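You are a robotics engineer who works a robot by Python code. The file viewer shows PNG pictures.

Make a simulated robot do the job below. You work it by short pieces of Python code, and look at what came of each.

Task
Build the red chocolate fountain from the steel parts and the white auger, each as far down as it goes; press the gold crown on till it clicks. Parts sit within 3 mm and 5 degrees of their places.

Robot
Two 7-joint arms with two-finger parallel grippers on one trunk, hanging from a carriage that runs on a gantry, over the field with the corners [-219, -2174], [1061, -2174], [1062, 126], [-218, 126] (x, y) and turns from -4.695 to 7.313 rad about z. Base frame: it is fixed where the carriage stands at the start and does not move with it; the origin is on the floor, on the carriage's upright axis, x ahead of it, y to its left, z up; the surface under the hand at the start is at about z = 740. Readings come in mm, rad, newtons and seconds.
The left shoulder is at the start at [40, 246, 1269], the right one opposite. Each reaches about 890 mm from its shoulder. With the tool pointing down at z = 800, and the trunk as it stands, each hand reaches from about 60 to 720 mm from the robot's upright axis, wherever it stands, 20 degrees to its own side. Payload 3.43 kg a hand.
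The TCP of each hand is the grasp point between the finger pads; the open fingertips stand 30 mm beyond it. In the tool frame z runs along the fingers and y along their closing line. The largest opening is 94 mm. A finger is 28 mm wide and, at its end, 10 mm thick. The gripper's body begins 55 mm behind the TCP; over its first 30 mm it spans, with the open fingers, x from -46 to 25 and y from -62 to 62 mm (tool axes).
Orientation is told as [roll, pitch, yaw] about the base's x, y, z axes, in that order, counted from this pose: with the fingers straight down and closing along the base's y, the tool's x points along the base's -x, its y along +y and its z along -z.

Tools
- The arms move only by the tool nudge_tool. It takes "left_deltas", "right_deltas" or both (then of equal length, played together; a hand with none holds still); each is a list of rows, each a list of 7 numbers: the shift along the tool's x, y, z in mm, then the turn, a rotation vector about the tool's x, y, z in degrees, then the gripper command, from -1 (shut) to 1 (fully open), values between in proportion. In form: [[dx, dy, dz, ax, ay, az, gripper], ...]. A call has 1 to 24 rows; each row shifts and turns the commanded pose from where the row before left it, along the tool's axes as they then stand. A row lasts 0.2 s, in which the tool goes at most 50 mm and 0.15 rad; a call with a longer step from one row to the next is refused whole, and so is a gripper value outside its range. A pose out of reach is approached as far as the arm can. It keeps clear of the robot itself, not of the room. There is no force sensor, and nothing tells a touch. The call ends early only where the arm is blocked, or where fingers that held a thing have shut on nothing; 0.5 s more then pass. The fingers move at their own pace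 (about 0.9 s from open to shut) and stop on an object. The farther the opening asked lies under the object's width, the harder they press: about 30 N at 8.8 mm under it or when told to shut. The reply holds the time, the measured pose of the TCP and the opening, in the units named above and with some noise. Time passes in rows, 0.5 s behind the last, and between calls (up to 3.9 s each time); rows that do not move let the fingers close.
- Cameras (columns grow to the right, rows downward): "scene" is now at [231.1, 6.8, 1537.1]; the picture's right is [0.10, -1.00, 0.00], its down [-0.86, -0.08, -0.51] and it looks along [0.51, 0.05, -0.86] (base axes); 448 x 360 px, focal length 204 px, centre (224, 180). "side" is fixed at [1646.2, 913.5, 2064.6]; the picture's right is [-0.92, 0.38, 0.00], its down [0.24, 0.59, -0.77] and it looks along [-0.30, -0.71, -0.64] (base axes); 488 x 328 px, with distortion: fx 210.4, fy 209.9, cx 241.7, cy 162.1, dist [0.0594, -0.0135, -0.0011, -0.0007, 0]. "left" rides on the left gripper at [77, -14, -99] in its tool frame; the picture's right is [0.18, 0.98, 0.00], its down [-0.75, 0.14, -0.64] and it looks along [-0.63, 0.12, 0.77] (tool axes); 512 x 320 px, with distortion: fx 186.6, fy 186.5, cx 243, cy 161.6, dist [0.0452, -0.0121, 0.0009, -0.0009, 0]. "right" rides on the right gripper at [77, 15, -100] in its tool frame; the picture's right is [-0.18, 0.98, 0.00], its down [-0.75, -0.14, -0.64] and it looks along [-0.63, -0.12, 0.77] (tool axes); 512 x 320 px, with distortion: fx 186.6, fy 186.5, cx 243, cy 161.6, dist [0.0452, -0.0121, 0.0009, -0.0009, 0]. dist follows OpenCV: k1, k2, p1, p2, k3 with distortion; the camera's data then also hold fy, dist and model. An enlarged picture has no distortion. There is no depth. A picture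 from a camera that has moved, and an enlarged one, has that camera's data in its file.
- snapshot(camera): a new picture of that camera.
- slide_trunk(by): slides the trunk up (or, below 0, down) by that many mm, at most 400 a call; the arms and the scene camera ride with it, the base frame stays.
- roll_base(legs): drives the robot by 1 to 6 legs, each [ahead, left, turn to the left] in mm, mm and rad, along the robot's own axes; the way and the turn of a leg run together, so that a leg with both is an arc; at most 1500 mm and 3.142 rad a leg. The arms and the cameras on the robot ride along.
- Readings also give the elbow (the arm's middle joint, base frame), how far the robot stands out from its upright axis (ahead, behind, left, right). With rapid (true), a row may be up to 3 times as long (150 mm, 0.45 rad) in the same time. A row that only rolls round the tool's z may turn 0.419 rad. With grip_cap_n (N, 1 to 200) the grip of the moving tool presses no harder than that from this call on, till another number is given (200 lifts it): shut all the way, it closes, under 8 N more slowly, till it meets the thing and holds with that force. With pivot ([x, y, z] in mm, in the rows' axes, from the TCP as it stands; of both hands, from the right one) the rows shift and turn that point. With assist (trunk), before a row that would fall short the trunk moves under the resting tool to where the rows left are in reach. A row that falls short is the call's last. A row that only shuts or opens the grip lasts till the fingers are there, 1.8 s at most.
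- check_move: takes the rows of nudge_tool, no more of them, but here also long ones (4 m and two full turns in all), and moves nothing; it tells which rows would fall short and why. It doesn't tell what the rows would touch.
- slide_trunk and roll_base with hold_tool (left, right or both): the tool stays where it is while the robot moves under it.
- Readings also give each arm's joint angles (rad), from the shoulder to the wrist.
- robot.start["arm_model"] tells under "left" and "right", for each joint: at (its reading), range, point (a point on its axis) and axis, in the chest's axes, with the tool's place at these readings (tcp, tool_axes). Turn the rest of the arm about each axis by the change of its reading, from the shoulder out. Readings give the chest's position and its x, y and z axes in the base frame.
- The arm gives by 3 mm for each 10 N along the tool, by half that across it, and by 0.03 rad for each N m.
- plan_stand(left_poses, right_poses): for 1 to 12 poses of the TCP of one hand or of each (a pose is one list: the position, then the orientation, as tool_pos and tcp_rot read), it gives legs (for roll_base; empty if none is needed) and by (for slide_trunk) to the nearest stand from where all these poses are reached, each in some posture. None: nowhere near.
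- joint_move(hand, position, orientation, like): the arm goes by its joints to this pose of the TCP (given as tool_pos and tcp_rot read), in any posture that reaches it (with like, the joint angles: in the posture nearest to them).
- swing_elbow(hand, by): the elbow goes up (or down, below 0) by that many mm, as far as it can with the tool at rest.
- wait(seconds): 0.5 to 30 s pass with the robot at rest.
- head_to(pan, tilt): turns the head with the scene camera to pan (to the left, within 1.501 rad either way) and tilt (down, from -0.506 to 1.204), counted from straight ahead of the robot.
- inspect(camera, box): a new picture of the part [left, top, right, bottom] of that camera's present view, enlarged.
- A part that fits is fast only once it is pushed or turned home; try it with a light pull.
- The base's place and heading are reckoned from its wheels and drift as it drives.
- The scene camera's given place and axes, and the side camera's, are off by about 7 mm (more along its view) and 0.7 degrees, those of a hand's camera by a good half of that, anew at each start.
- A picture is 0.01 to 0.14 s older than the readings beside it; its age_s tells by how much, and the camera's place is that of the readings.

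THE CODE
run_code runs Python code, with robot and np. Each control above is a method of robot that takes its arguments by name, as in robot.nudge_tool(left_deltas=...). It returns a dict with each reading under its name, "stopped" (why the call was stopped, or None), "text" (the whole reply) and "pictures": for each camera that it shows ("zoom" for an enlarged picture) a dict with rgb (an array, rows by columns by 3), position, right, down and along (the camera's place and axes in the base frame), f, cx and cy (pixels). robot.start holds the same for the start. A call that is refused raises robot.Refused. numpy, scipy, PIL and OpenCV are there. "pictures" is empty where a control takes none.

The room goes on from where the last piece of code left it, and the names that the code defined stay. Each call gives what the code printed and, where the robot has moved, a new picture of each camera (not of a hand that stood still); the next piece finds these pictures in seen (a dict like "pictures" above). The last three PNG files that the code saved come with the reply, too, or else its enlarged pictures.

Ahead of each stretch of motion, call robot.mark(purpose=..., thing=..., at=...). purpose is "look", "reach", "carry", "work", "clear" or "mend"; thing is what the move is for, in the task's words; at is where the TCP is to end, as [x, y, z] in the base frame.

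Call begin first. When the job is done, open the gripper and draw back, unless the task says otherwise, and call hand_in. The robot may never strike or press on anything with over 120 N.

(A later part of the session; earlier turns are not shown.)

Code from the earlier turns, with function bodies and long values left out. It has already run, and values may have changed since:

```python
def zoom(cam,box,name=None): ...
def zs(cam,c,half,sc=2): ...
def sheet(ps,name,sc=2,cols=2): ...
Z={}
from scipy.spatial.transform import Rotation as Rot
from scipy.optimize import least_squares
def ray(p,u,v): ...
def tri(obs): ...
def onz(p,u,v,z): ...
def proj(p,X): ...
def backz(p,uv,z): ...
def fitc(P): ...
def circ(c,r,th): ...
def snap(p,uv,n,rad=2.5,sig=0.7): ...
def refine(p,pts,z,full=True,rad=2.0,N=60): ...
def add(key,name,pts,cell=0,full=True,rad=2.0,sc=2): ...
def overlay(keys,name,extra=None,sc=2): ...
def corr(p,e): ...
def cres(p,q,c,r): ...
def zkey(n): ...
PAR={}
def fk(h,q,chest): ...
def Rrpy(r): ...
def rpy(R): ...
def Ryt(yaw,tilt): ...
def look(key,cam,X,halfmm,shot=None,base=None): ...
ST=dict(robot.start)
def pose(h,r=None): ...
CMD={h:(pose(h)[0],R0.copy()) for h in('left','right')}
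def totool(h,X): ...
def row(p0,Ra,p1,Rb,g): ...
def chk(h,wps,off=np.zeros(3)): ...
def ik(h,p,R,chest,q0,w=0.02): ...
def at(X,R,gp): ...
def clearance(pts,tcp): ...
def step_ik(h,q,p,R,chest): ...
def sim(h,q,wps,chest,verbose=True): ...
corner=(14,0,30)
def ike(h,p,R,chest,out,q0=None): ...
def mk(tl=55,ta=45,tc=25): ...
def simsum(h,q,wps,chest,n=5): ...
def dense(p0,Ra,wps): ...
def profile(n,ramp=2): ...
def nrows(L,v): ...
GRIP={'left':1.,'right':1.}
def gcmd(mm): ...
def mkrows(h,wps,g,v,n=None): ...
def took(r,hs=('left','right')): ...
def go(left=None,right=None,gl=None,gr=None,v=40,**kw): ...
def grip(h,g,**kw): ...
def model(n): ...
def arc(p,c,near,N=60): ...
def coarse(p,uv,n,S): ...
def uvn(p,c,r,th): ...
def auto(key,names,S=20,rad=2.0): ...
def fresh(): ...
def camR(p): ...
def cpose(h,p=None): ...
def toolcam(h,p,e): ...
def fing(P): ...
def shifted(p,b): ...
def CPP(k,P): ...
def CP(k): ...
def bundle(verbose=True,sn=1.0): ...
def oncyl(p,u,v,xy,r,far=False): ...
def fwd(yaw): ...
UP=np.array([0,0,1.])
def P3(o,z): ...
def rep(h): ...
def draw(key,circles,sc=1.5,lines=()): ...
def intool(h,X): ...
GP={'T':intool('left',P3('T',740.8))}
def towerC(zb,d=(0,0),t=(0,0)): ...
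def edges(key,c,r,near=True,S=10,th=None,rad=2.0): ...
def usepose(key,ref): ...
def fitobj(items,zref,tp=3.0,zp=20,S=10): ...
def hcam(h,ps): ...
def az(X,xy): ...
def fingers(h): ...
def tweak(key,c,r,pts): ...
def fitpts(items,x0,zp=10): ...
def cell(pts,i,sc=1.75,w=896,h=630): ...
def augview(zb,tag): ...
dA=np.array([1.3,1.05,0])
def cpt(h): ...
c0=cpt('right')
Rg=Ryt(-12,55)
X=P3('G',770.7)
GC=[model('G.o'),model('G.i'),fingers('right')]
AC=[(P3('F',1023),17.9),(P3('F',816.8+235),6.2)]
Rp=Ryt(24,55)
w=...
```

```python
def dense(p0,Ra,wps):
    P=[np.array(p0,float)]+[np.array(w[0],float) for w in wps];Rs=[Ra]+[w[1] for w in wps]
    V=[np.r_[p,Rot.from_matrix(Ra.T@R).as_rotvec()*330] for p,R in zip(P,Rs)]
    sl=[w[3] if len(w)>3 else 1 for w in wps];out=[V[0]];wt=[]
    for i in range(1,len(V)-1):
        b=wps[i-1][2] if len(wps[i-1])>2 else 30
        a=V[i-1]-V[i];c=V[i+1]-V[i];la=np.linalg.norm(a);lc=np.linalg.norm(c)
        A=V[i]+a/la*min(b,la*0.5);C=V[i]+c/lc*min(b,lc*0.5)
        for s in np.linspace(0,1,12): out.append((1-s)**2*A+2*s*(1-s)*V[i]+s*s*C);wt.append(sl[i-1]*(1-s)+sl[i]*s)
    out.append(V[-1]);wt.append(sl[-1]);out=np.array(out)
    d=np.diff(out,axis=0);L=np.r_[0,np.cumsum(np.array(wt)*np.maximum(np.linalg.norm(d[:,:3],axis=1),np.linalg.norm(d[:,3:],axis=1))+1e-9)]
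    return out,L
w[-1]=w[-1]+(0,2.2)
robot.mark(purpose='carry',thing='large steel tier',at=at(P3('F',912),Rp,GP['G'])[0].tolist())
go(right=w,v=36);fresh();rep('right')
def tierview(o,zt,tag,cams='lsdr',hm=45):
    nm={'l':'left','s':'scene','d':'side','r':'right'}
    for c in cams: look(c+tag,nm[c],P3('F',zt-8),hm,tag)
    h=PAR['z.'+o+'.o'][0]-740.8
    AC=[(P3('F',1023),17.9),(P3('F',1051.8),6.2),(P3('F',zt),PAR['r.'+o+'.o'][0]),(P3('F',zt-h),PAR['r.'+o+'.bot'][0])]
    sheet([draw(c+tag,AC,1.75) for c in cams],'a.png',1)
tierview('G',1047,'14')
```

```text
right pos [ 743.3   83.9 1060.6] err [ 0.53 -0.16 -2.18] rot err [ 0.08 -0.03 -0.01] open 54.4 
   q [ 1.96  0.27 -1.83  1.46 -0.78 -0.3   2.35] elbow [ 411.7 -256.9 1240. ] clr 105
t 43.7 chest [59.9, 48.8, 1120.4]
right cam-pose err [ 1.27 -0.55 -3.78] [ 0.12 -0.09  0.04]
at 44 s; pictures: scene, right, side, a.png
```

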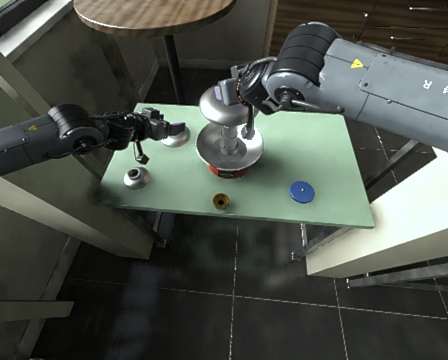

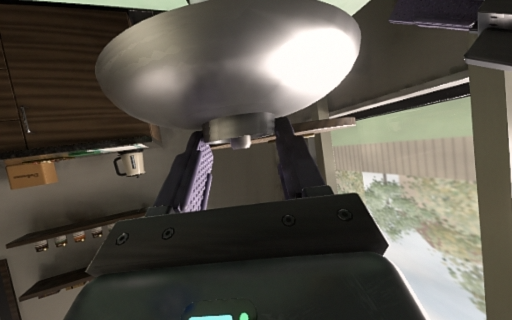

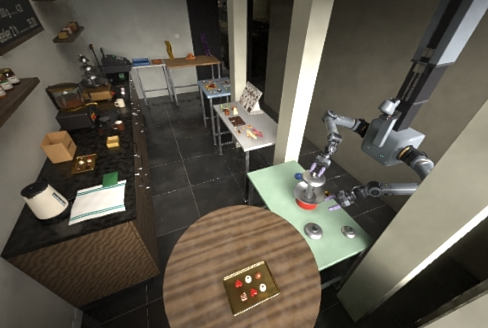

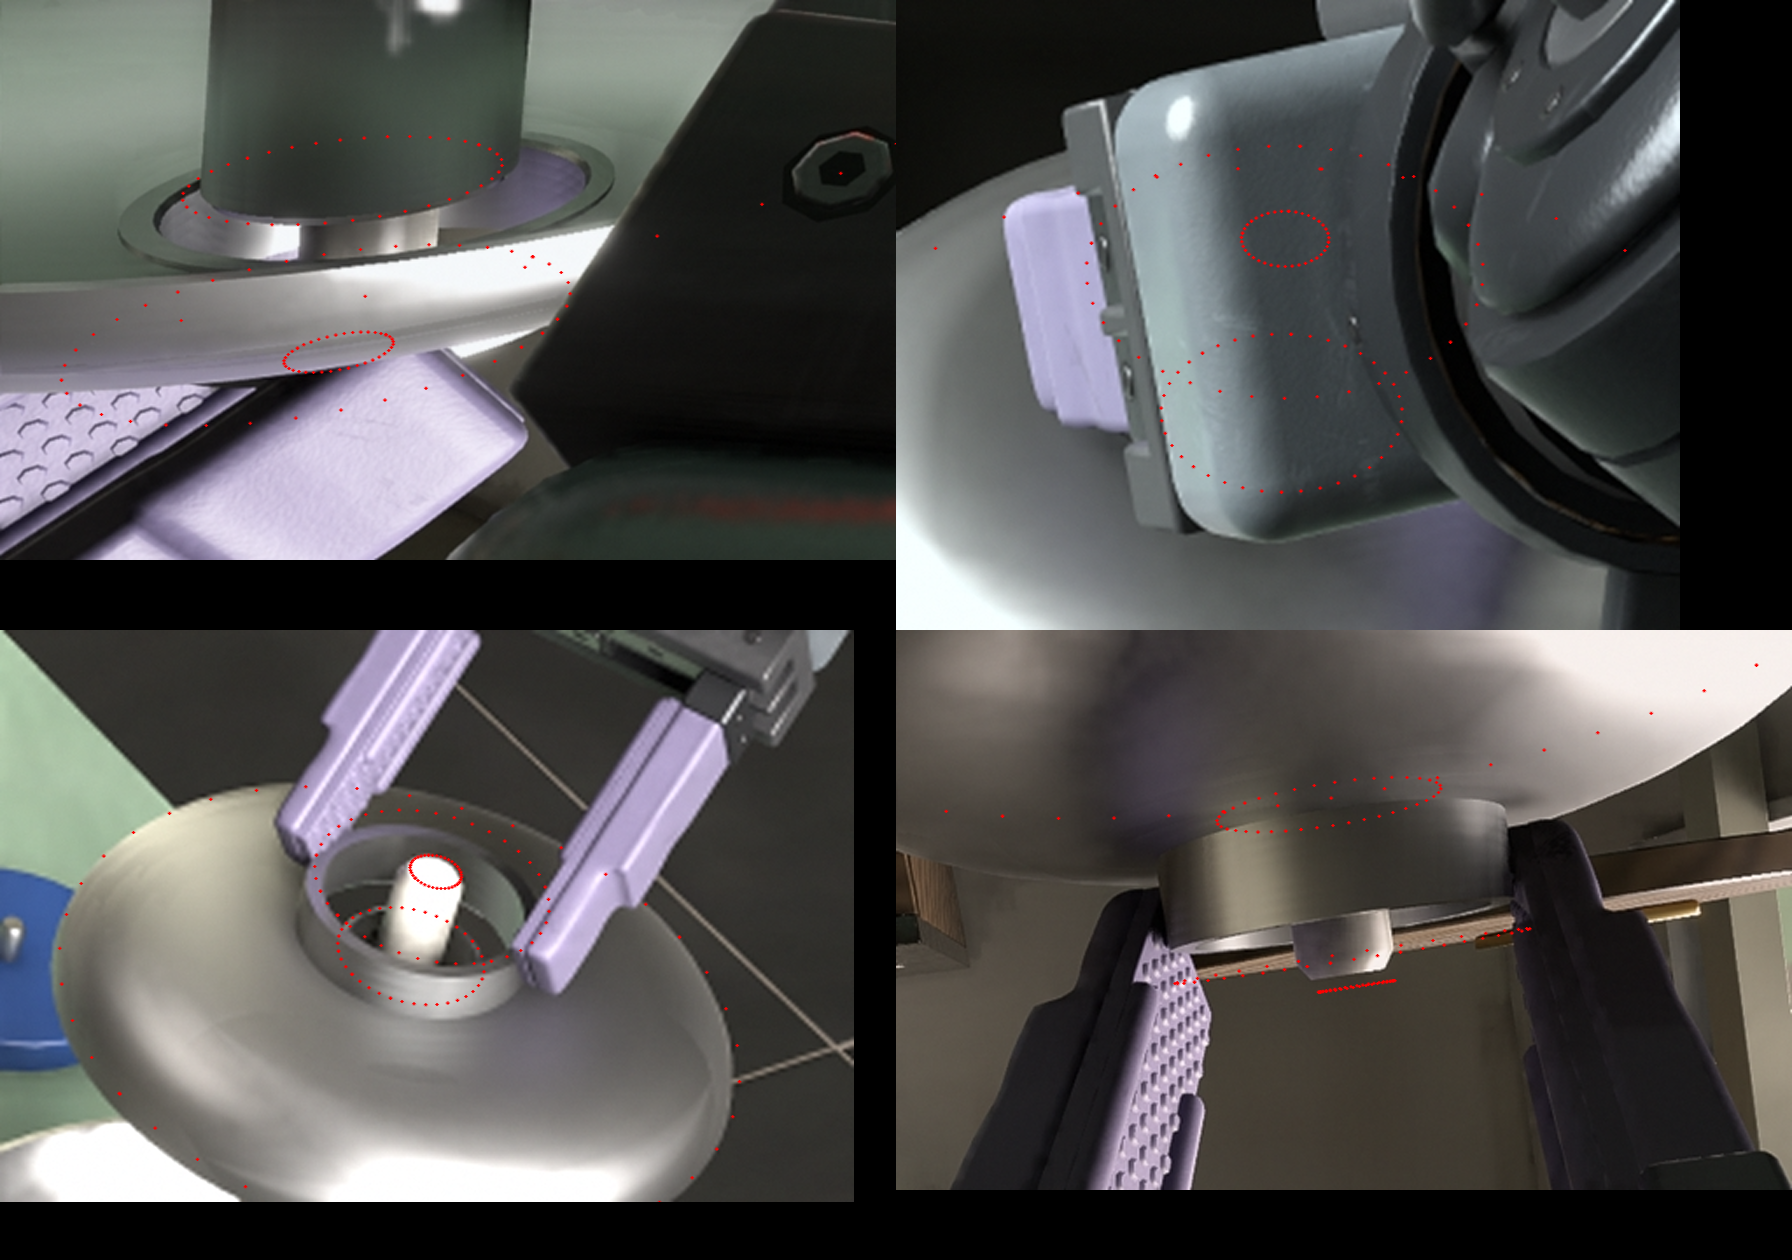

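```python
def tcirc(c,tilt,dz,r,th):
    R=Rot.from_rotvec(np.radians([tilt[0],tilt[1],0])).as_matrix();return c+circ((0,0,dz),r,th)@R.T
TH=np.linspace(0,2*np.pi,721)
def cdist(uv,q):
    i=np.linalg.norm(q[:,None]-uv[None,:-1],axis=2).argmin(1);t=uv[i+1]-uv[i];t/=np.linalg.norm(t,axis=1)[:,None];d=q-uv[i];return d[:,0]*t[:,1]-d[:,1]*t[:,0]
def fitpose(items,c0,tp=3):
    def f(x,parts=False):
        R=[cdist(proj(CP(k),tcirc(c0+x[:3],x[3:],dz,r,TH)),np.array(q,float))*np.linalg.norm(c0-CP(k)['position'])/CP(k)['f'] for k,q,dz,r in items]
        return R if parts else np.r_[np.concatenate([r*np.sqrt(6/max(6,len(r))) for r in R])/0.25,x[3:]/tp,x[:3]/10]
    s=least_squares(f,np.zeros(5)+.01,loss='soft_l1',diff_step=1e-2);x=s.x
    print('off',x[:3],'tilt',x[3:],'sd',np.sqrt(np.diag(np.linalg.inv(s.jac.T@s.jac))),[round(float(np.sqrt((r**2).mean())),2) for r in f(x,True)]);return x
cx0,cy0=Z['l14']['cx'],Z['l14']['cy']
tweak('l14',P3('F',1022.8),17.9,cell([(202,195),(230,212),(320,217),(420,205),(490,187),(519,163)],0))
dl=np.array([Z['l14']['cx']-cx0,Z['l14']['cy']-cy0])/Z['l14']['f']
look('l14w','left',P3('F',1010),110,'14');look('s14w','scene',P3('F',1010),85,'14')
Z['l14w']['cx']+=dl[0]*Z['l14w']['f'];Z['l14w']['cy']+=dl[1]*Z['l14w']['f']
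items=[('l14',cell([(118,226),(150,188),(195,170),(525,134),(590,142),(614,172),(580,212),(480,245),(300,267),(170,260)],0),-16.4,28.6),
 ('d14',edges('d14',P3('F',1044),28.6,False,8),0,28.6),('d14',edges('d14',P3('F',1044),24.4,False,8),0,24.4),
 ('d14',cell([(53,955),(70,1040),(130,1125),(235,1198),(670,1198),(720,1145),(734,1075)],2),-41.5,84.2),
 ('s14w',edges('s14w',P3('F',1003),84.2,False,6,th=np.radians(np.linspace(105,200,25))),-41.5,84.2)]
x=fitpose(items,P3('F',1047))
cs=[tcirc(P3('F',1047)+x[:3],x[3:],dz,r,TH[::8]) for dz,r in((0,28.6),(-41.5,84.2))]
sheet([draw(k,cs,1.25) for k in('l14w','s14w','d14')],'a.png',1,3)
```

```text
tweak l14 [10.73 -2.97] [ 0.01  0.2  -0.61 -0.49  1.19 -0.33]
off [ 2.51  0.49 -3.14] tilt [0.35 0.16] sd [0.15 0.16 0.15 0.26 0.25] [1.53, 0.34, 0.32, 0.86, 0.56]
at 44 s; pictures: a.png
```

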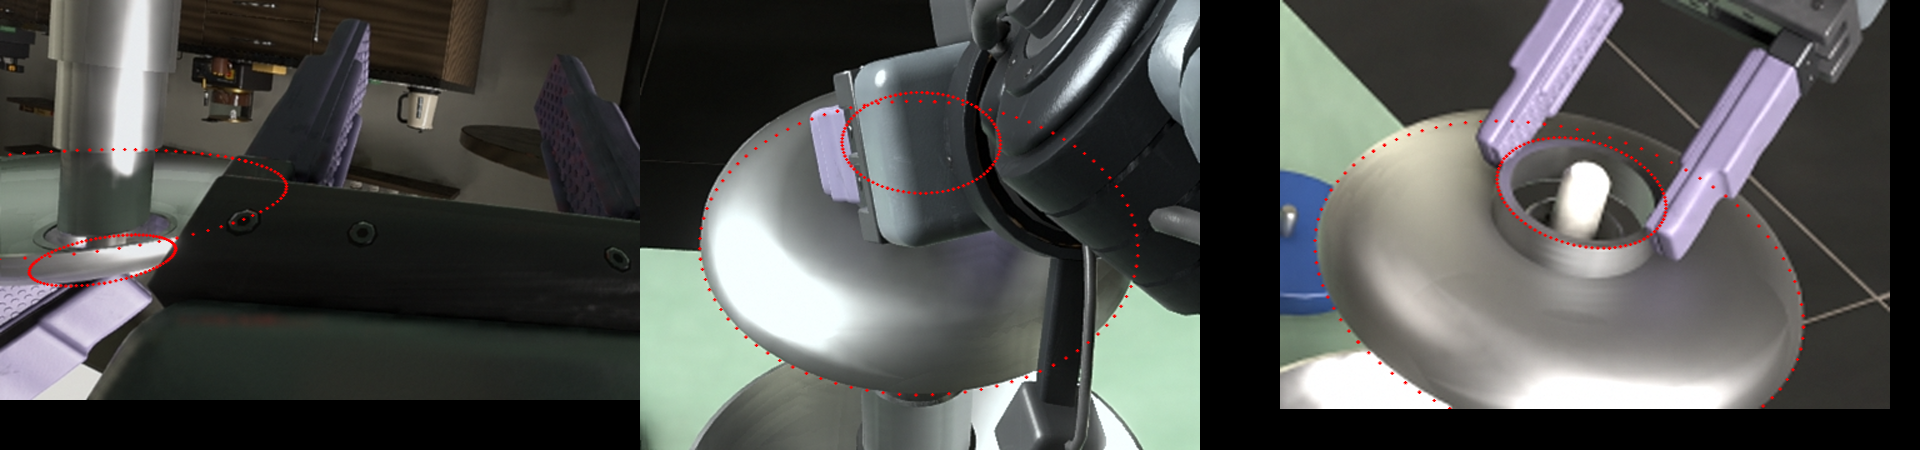

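```python
GP['G']=intool('right',P3('F',1047)+[2.5,0.5,-3.1])
go(right=[at(P3('F',1030),Rp,GP['G'])+(5,),at(P3('F',964),Rp,GP['G'])],v=18);fresh();rep('right')
def tierview(o,zt,tag,cams='lsdr',hm=45):
    nm={'l':'left','s':'scene','d':'side','r':'right'}
    for c in cams: look(c+tag,nm[c],P3('F',zt),hm,tag)
    h=PAR['z.'+o+'.o'][0]-740.8
    AC=[(P3('F',1023),17.9),(P3('F',980.3),20.9),(P3('F',1051.8),6.2),(P3('F',zt),PAR['r.'+o+'.o'][0]),(P3('F',zt-h),PAR['r.'+o+'.bot'][0])]
    sheet([draw(c+tag,AC,1.75) for c in cams],'a.png',1)
tierview('G',964,'15')
```

```text
right pos [740.7  83.8 980.9] err [ 0.43  0.24 -1.98] rot err [ 0.02 -0.06 -0.11] open 54.4 
   q [ 1.85  0.27 -1.91  1.5  -0.66 -0.41  2.32] elbow [ 421.3 -260.2 1201.4] clr 98
t 45.4 chest [60.0, 48.9, 1120.8]
right cam-pose err [ 1.06 -1.61 -2.54] [ 0.06 -0.03 -0.08]
at 45 s; pictures: scene, right, side, a.png
```

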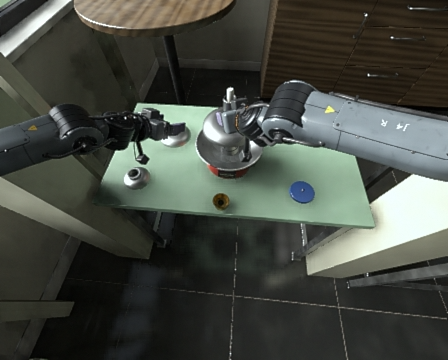

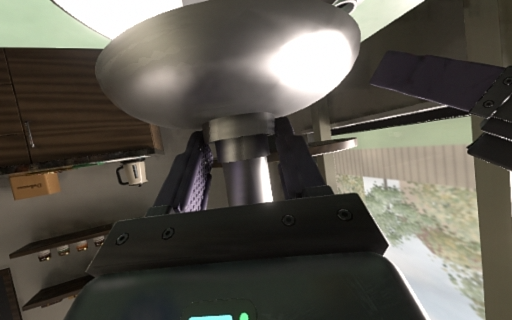

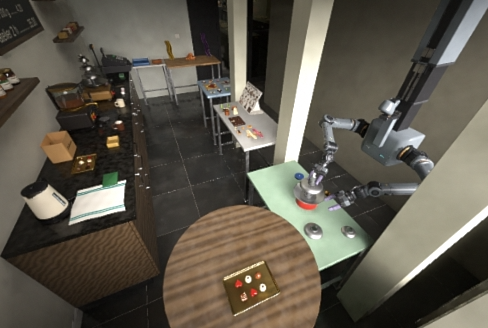

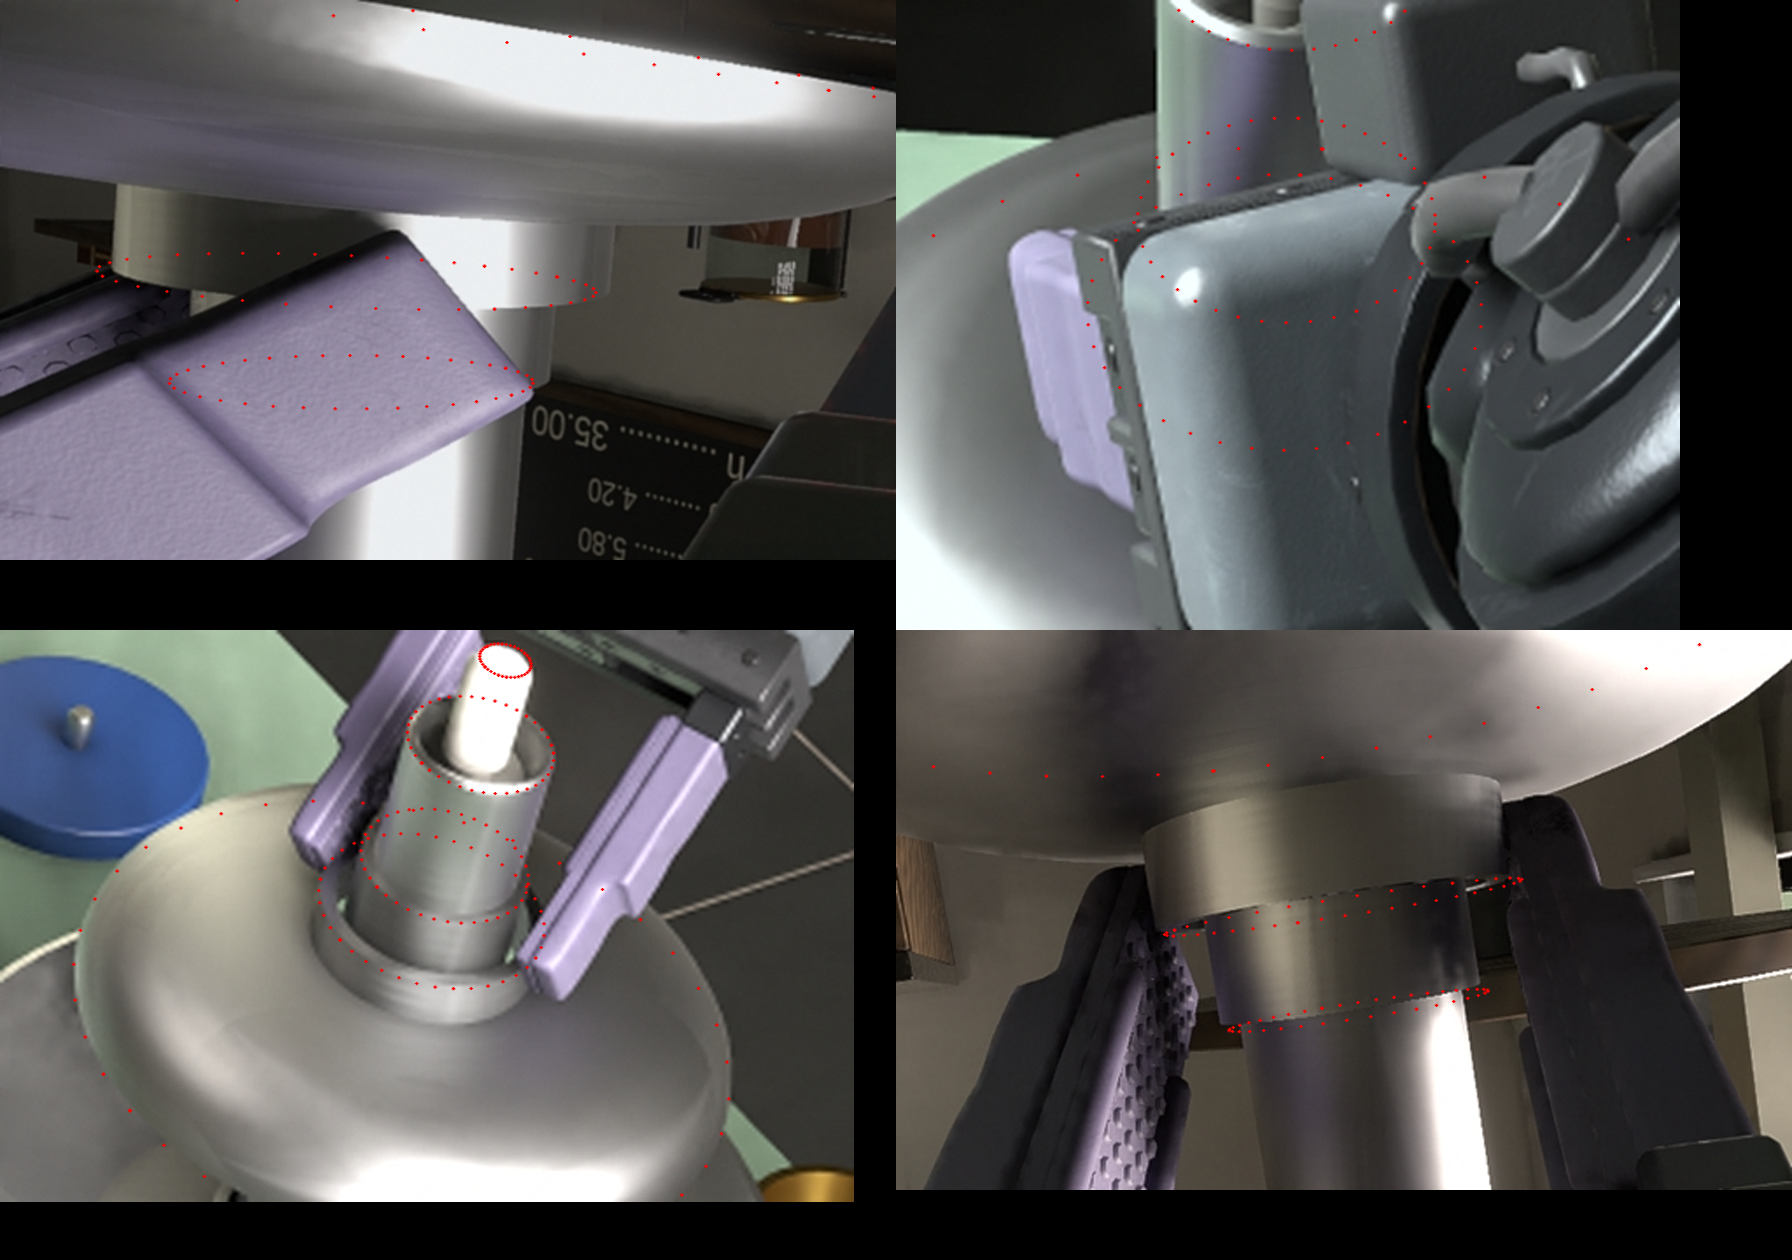

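```python
def zerr(h): return (pose(h)[0]-CMD[h][0])[2]
d=np.array([0.3,-0.2,0])
go(right=[at(P3('F',948)+d,Rp,GP['G'])],v=6)
if zerr('right')<0.8:
    go(right=[at(P3('F',910)+d,Rp,GP['G'])],v=9)
fresh();rep('right');tierview('G',912,'16')
```

```text
right pos [741.3  83.6 965.6] err [ 0.73  0.24 -1.28] rot err [ 0.08 -0.03 -0.01] open 54.4 
   q [ 1.82  0.27 -1.92  1.5  -0.63 -0.43  2.3 ] elbow [ 425.9 -260.  1194.4] clr 98
t 46.6 chest [60.0, 48.9, 1120.8]
right pos [741.6  83.4 927.4] err [ 1.03  0.04 -1.48] rot err [ 0.15 -0.19 -0.01] open 54.4 
   q [ 1.77  0.26 -1.96  1.48 -0.56 -0.47  2.28] elbow [ 430.5 -256.1 1175.1] clr 100
t 48.3 chest [60.0, 48.9, 1121.1]
right cam-pose err [ 1.7  -1.17 -0.75] [ 0.1  -0.15 -0.01]
at 48 s; pictures: scene, right, side, a.png
```

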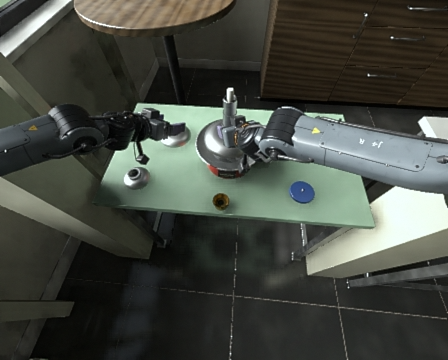

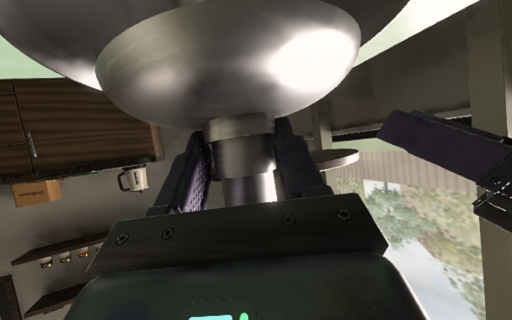

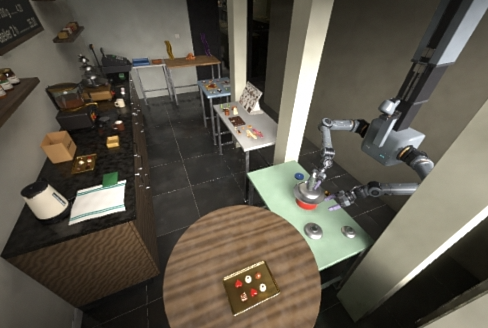

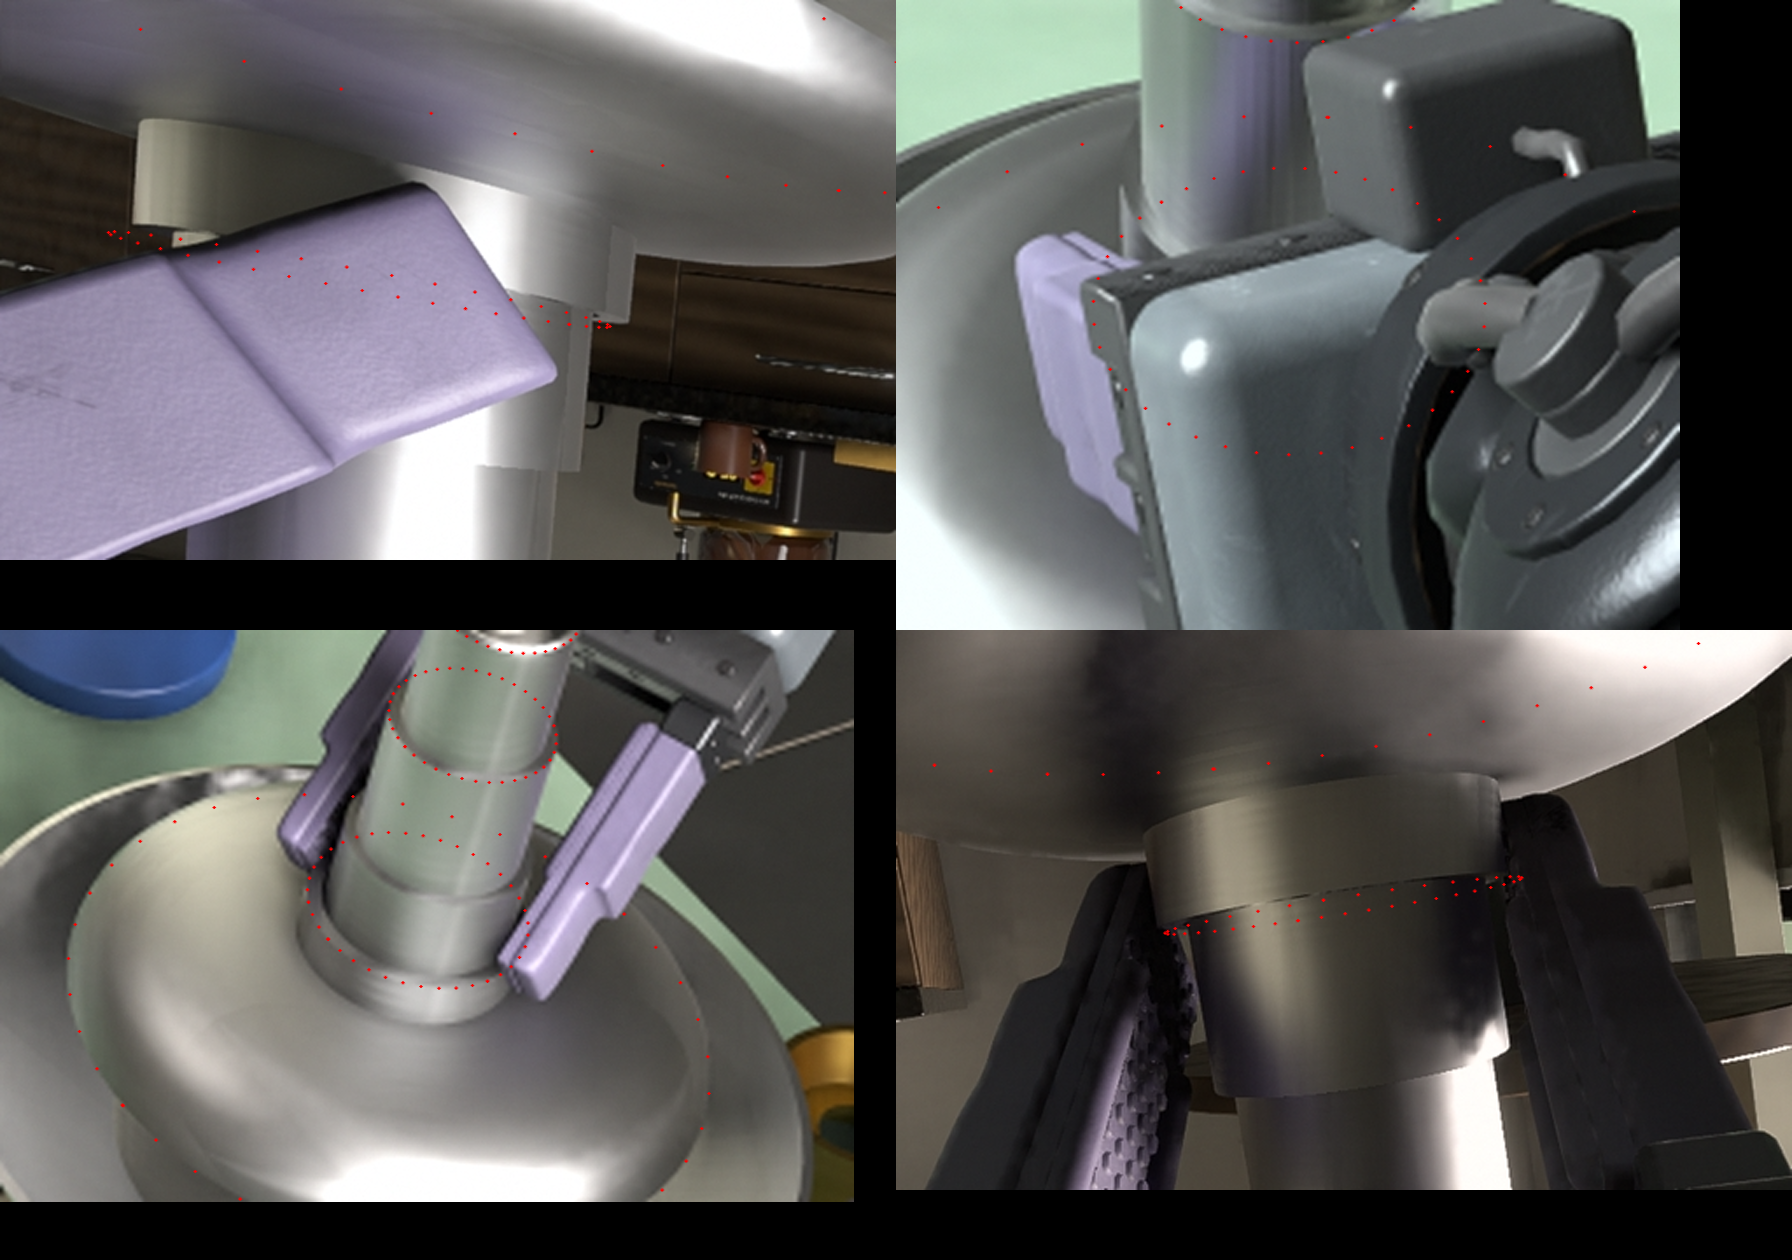

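```python
c0=cpt('right')
wr=[at(c0-58*fwd(24)+32*UP,Rp,corner)+(25,),at((662,-28,975),Ryt(37,55),corner)]
Rg=Ryt(2,55);X=P3('M',768.3)
wl=[at(X-18*fwd(2)+45*UP,Rg,corner)+(30,),at(X,Rg,corner)+(0,1.5)]
sim('right',np.array(ST['right_joint angles']),[a[:2] for a in wr],np.array(ST['chest position']))
sim('left',np.array(ST['left_joint angles']),[a[:2] for a in wl],np.array(ST['chest position']))
robot.mark(purpose='clear',thing='large steel tier',at=wr[-1][0].tolist())
grip('right',gcmd(88))
go(right=wr)
robot.mark(purpose='reach',thing='middle steel tier',at=wl[-1][0].tolist())
go(left=wl);fresh();rep('left')
look('l17','left',P3('M',774),40,'17');look('d17','side',P3('M',774),50,'17');look('s17','scene',P3('F',965),90,'17');look('r17','right',P3('F',965),100,'17');look('d17b','side',P3('F',965),90,'17')
GC=[model('M.o'),model('M.i'),fingers('left')]
def FC(): return [(np.r_[PAR['xy.F'],c[2]],r) for c,r in towerC(817)[:3]]
AC=FC()+[(P3('F',911),28.6)]
xT=fitobj([('s17',AC[2],1),('s17',AC[1],1),('s17',AC[0],1),('d17b',AC[0],1),('d17b',AC[2],1),('d17b',AC[1],1)],980,S=4,tp=0.3)
fitobj([('s17',AC[3],1),('d17b',AC[3],1)],911,S=3)
sheet([draw('l17',GC),draw('d17',GC),draw('s17',AC),draw('r17',AC)],'a.png',1)
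```

```text
[688.  60. 961.] [ 1.86  0.39 -1.92  1.75 -0.68 -0.54  2.39] err 0 clr 67 jm 0.61 [ 414. -299. 1202.]
[ 649.  -38. 1004.] [ 1.97  0.79 -1.96  1.99 -0.54 -0.28  2.06] err 0 clr 40 jm 0.52 [ 342. -418. 1211.]
[836. 324. 842.] [ 1.59  0.6  -2.02  1.22 -0.39 -0.43  2.14] err 0 clr 48 jm 0.52 [ 396.  463. 1113.]
[854. 325. 797.] [ 1.49  0.51 -2.04  1.04 -0.3  -0.37  2.12] err 0 clr 57 jm 0.52 [ 407.  436. 1083.]
right pos [741.7  83.4 927.8] err [ 1.13  0.04 -1.08] rot err [ 0.1   0.35 -0.07] open 87.6 
   q [ 1.77  0.26 -1.96  1.48 -0.56 -0.46  2.28] elbow [ 430.1 -255.3 1176.3] clr 100
t 49.2 chest [60.1, 48.9, 1121.1]
right pos [ 648.7  -37.5 1002.6] err [-0.09  0.46 -1.08] rot err [ 0.05 -0.11  0.14] open 87.6 
   q [ 1.97  0.79 -1.96  1.99 -0.53 -0.28  2.06] elbow [ 345.  -419.  1212.8] clr 60
t 51.0 chest [59.6, 49.3, 1122.5]
left pos [854.1 325.4 797.5] err [0.09 0.57 0.52] rot err [-0.1   0.11 -0.02] open 71.5 
   q [ 1.49  0.51 -2.04  1.04 -0.3  -0.37  2.12] elbow [ 406.2  436.5 1085.1] clr 72
t 53.0 chest [59.7, 49.4, 1122.1]
left cam-pose err [-0.63  1.2   0.24] [-0.1   0.08 -0.02]
offset [-0.08 -0.35  0.76] lean deg [ 0.   -1.04] [('s17', 37, 0.6), ('s17', 34, 0.8), ('s17', 22, 2.0), ('d17b', 31, 2.8), ('d17b', 35, 0.5), ('d17b', 25, 0.8)]
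offset [ 0.67 -0.01  1.25] lean deg [0. 0.] [('s17', 37, 0.2), ('d17b', 30, 0.3)]
at 53 s; pictures: scene, right, left, side, a.png
```

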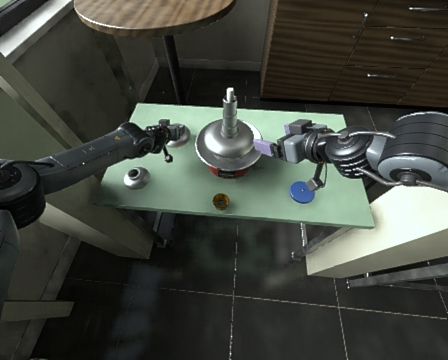

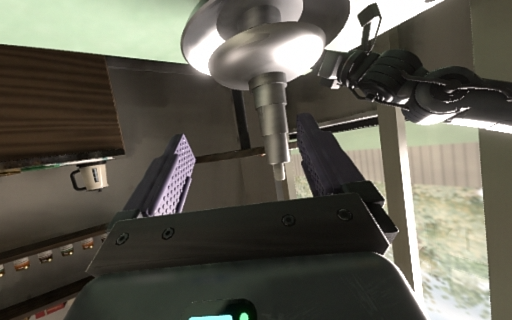

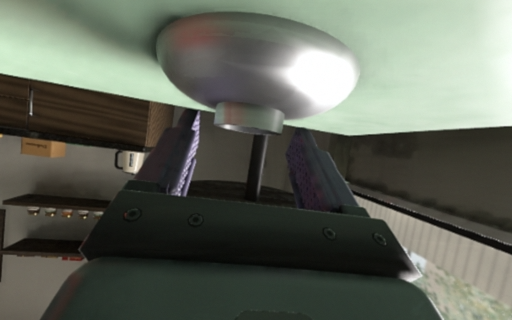

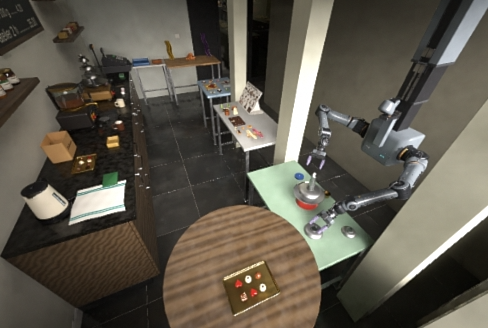

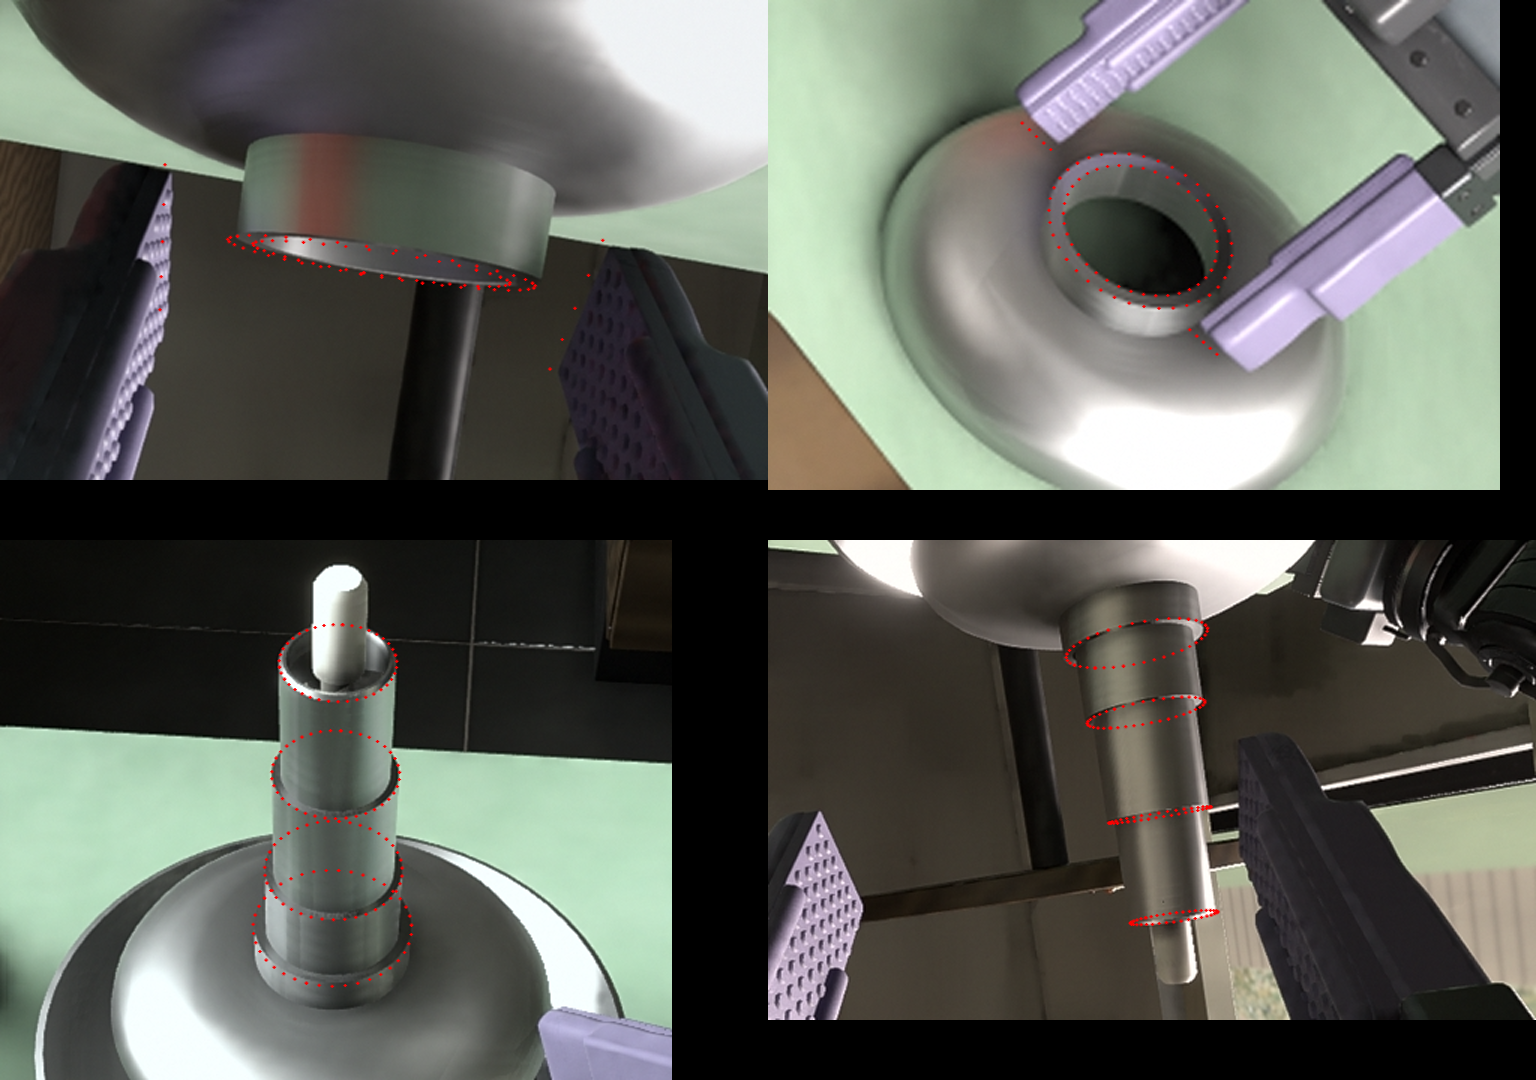

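```python
def settle_grip(h,d,g=-1):
    p,R=CMD[h];rw=[float(a) for a in row(p,R,p+d,R,GRIP[h]-0.15)]
    r=robot.nudge_tool(**{h+'_deltas':[rw,[0,0,0,0,0,0,g]]});CMD[h]=(p+d,R);GRIP[h]=g;took(r,[h])
settle_grip('left',np.array([2.0,0,-1.8]))
GP['M']=intool('left',P3('M',778.5)+[1.5,0,-0.8]);GP['M'][1]=0
Rp=Ryt(-22,55)
w=[at(P3('M',900),Rg,GP['M'])+(50,),at((815,215,1106),Ryt(-10,55),GP['M'])+(60,),at(P3('F',1106),Rp,GP['M'])+(20,),at(P3('F',1047),Rp,GP['M'])+(0,2.2)]
print(np.array([np.r_[np.linalg.norm((p+R@GP['M'])[:2]-PAR['xy.F']),(p+R@GP['M'])[2]-37.7] for p,R in mkrows('left',w,None,36)[1]]).T.round())
assert 44<ST['left_opening']<53
robot.mark(purpose='carry',thing='middle steel tier',at=at(P3('F',955),Rp,GP['M'])[0].tolist())
go(left=w,v=36);fresh();rep('left');tierview('M',1047,'18')
```

```text
left pos [856.1 324.5 795.8] err [ 0.09 -0.33  0.62] rot err [-0.03 -0.01 -0.04] open 50.2 
   q [ 1.49  0.5  -2.04  1.03 -0.29 -0.37  2.12] elbow [ 410.3  436.1 1080.8] clr 74
t 54.4 chest [59.7, 49.4, 1122.0]
[[ 261.  261.  261.  257.  247.  231.  213.  194.  176.  156.  130.   95.   59.   23.    1.    0.    0.    0.    0.]
 [ 752.  775.  811.  846.  880.  911.  942.  973. 1003. 1033. 1056. 1067. 1068. 1068. 1058. 1041. 1025. 1015. 1009.]]
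left pos [ 743.2   96.2 1064. ] err [ 0.19 -0.6  -0.48] rot err [ 0.17 -0.01  0.18] open 50.2 
   q [ 1.95  0.48 -1.79  1.59 -0.81 -0.32  2.28] elbow [ 396.2  420.8 1228.7] clr 89
t 58.6 chest [60.4, 49.6, 1120.9]
left cam-pose err [ 0.04 -1.18 -2.21] [ 0.28 -0.05  0.04]
at 59 s; pictures: scene, left, side, a.png
```

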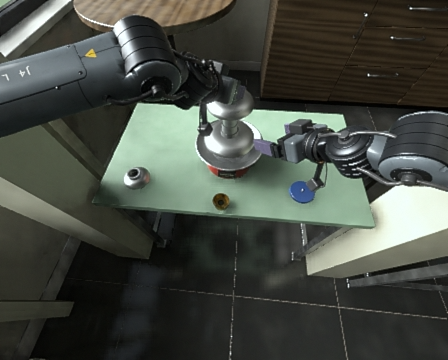

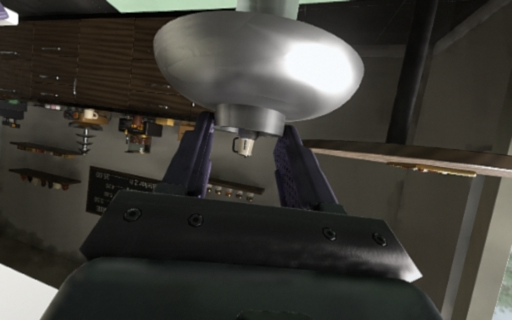

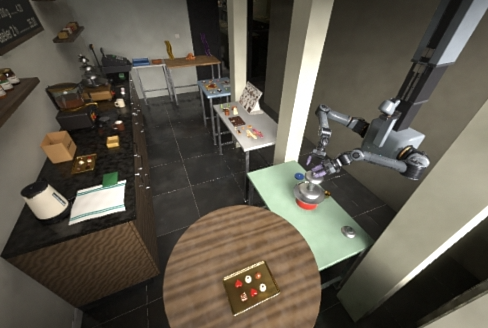

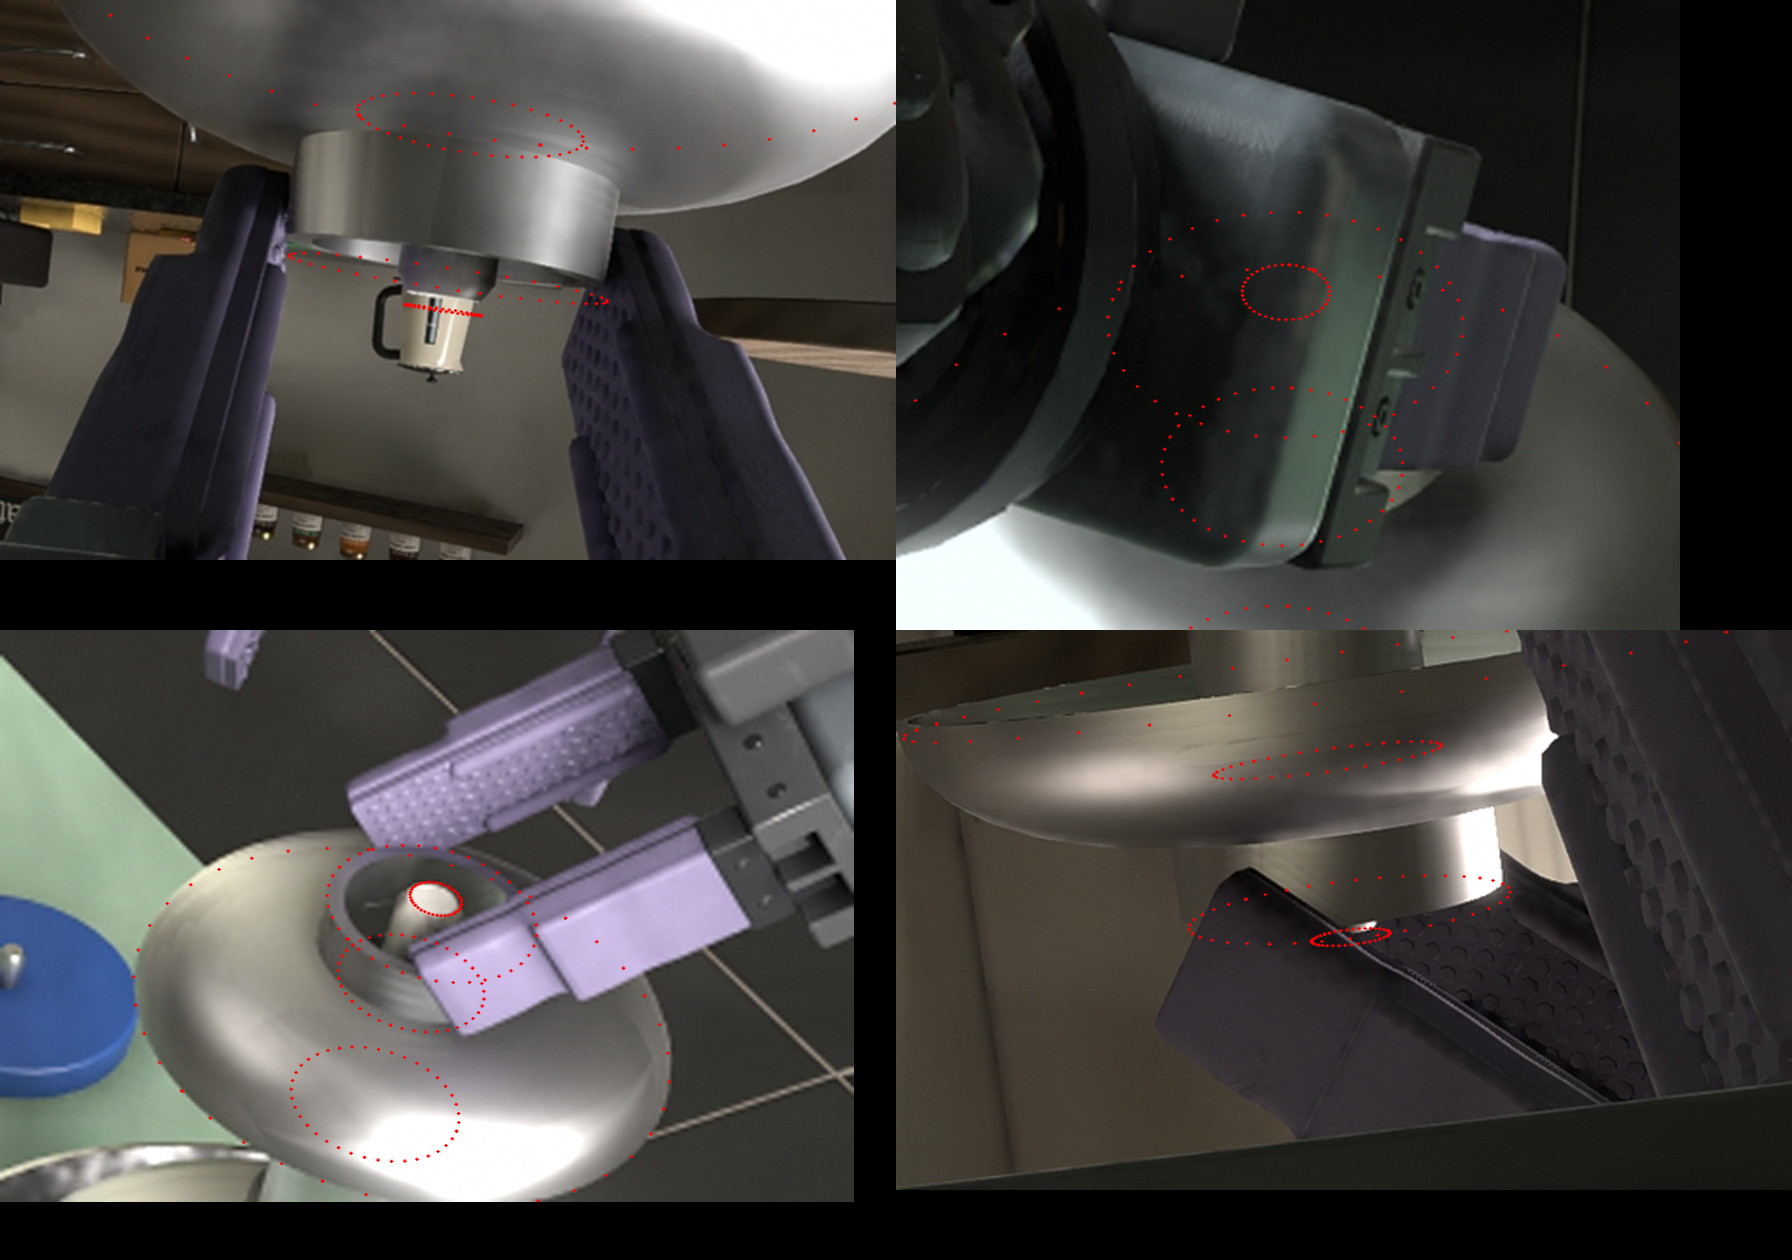

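```python
go(left=[at(P3('F',1005),Rp,GP['M'])],v=14);fresh();rep('left');tierview('M',1005,'19','lrd',38)
```

```text
left pos [ 742.9   94.8 1023.3] err [-0.11 -2.    0.82] rot err [ 0.18 -0.08  0.11] open 50.2 
   q [ 1.89  0.48 -1.83  1.61 -0.73 -0.38  2.26] elbow [ 402.2  426.5 1213.8] clr 85
t 60.3 chest [60.4, 49.7, 1121.4]
left cam-pose err [-0.9  -1.15 -0.48] [ 0.23 -0.09  0.15]
at 60 s; pictures: scene, left, side, a.png
```

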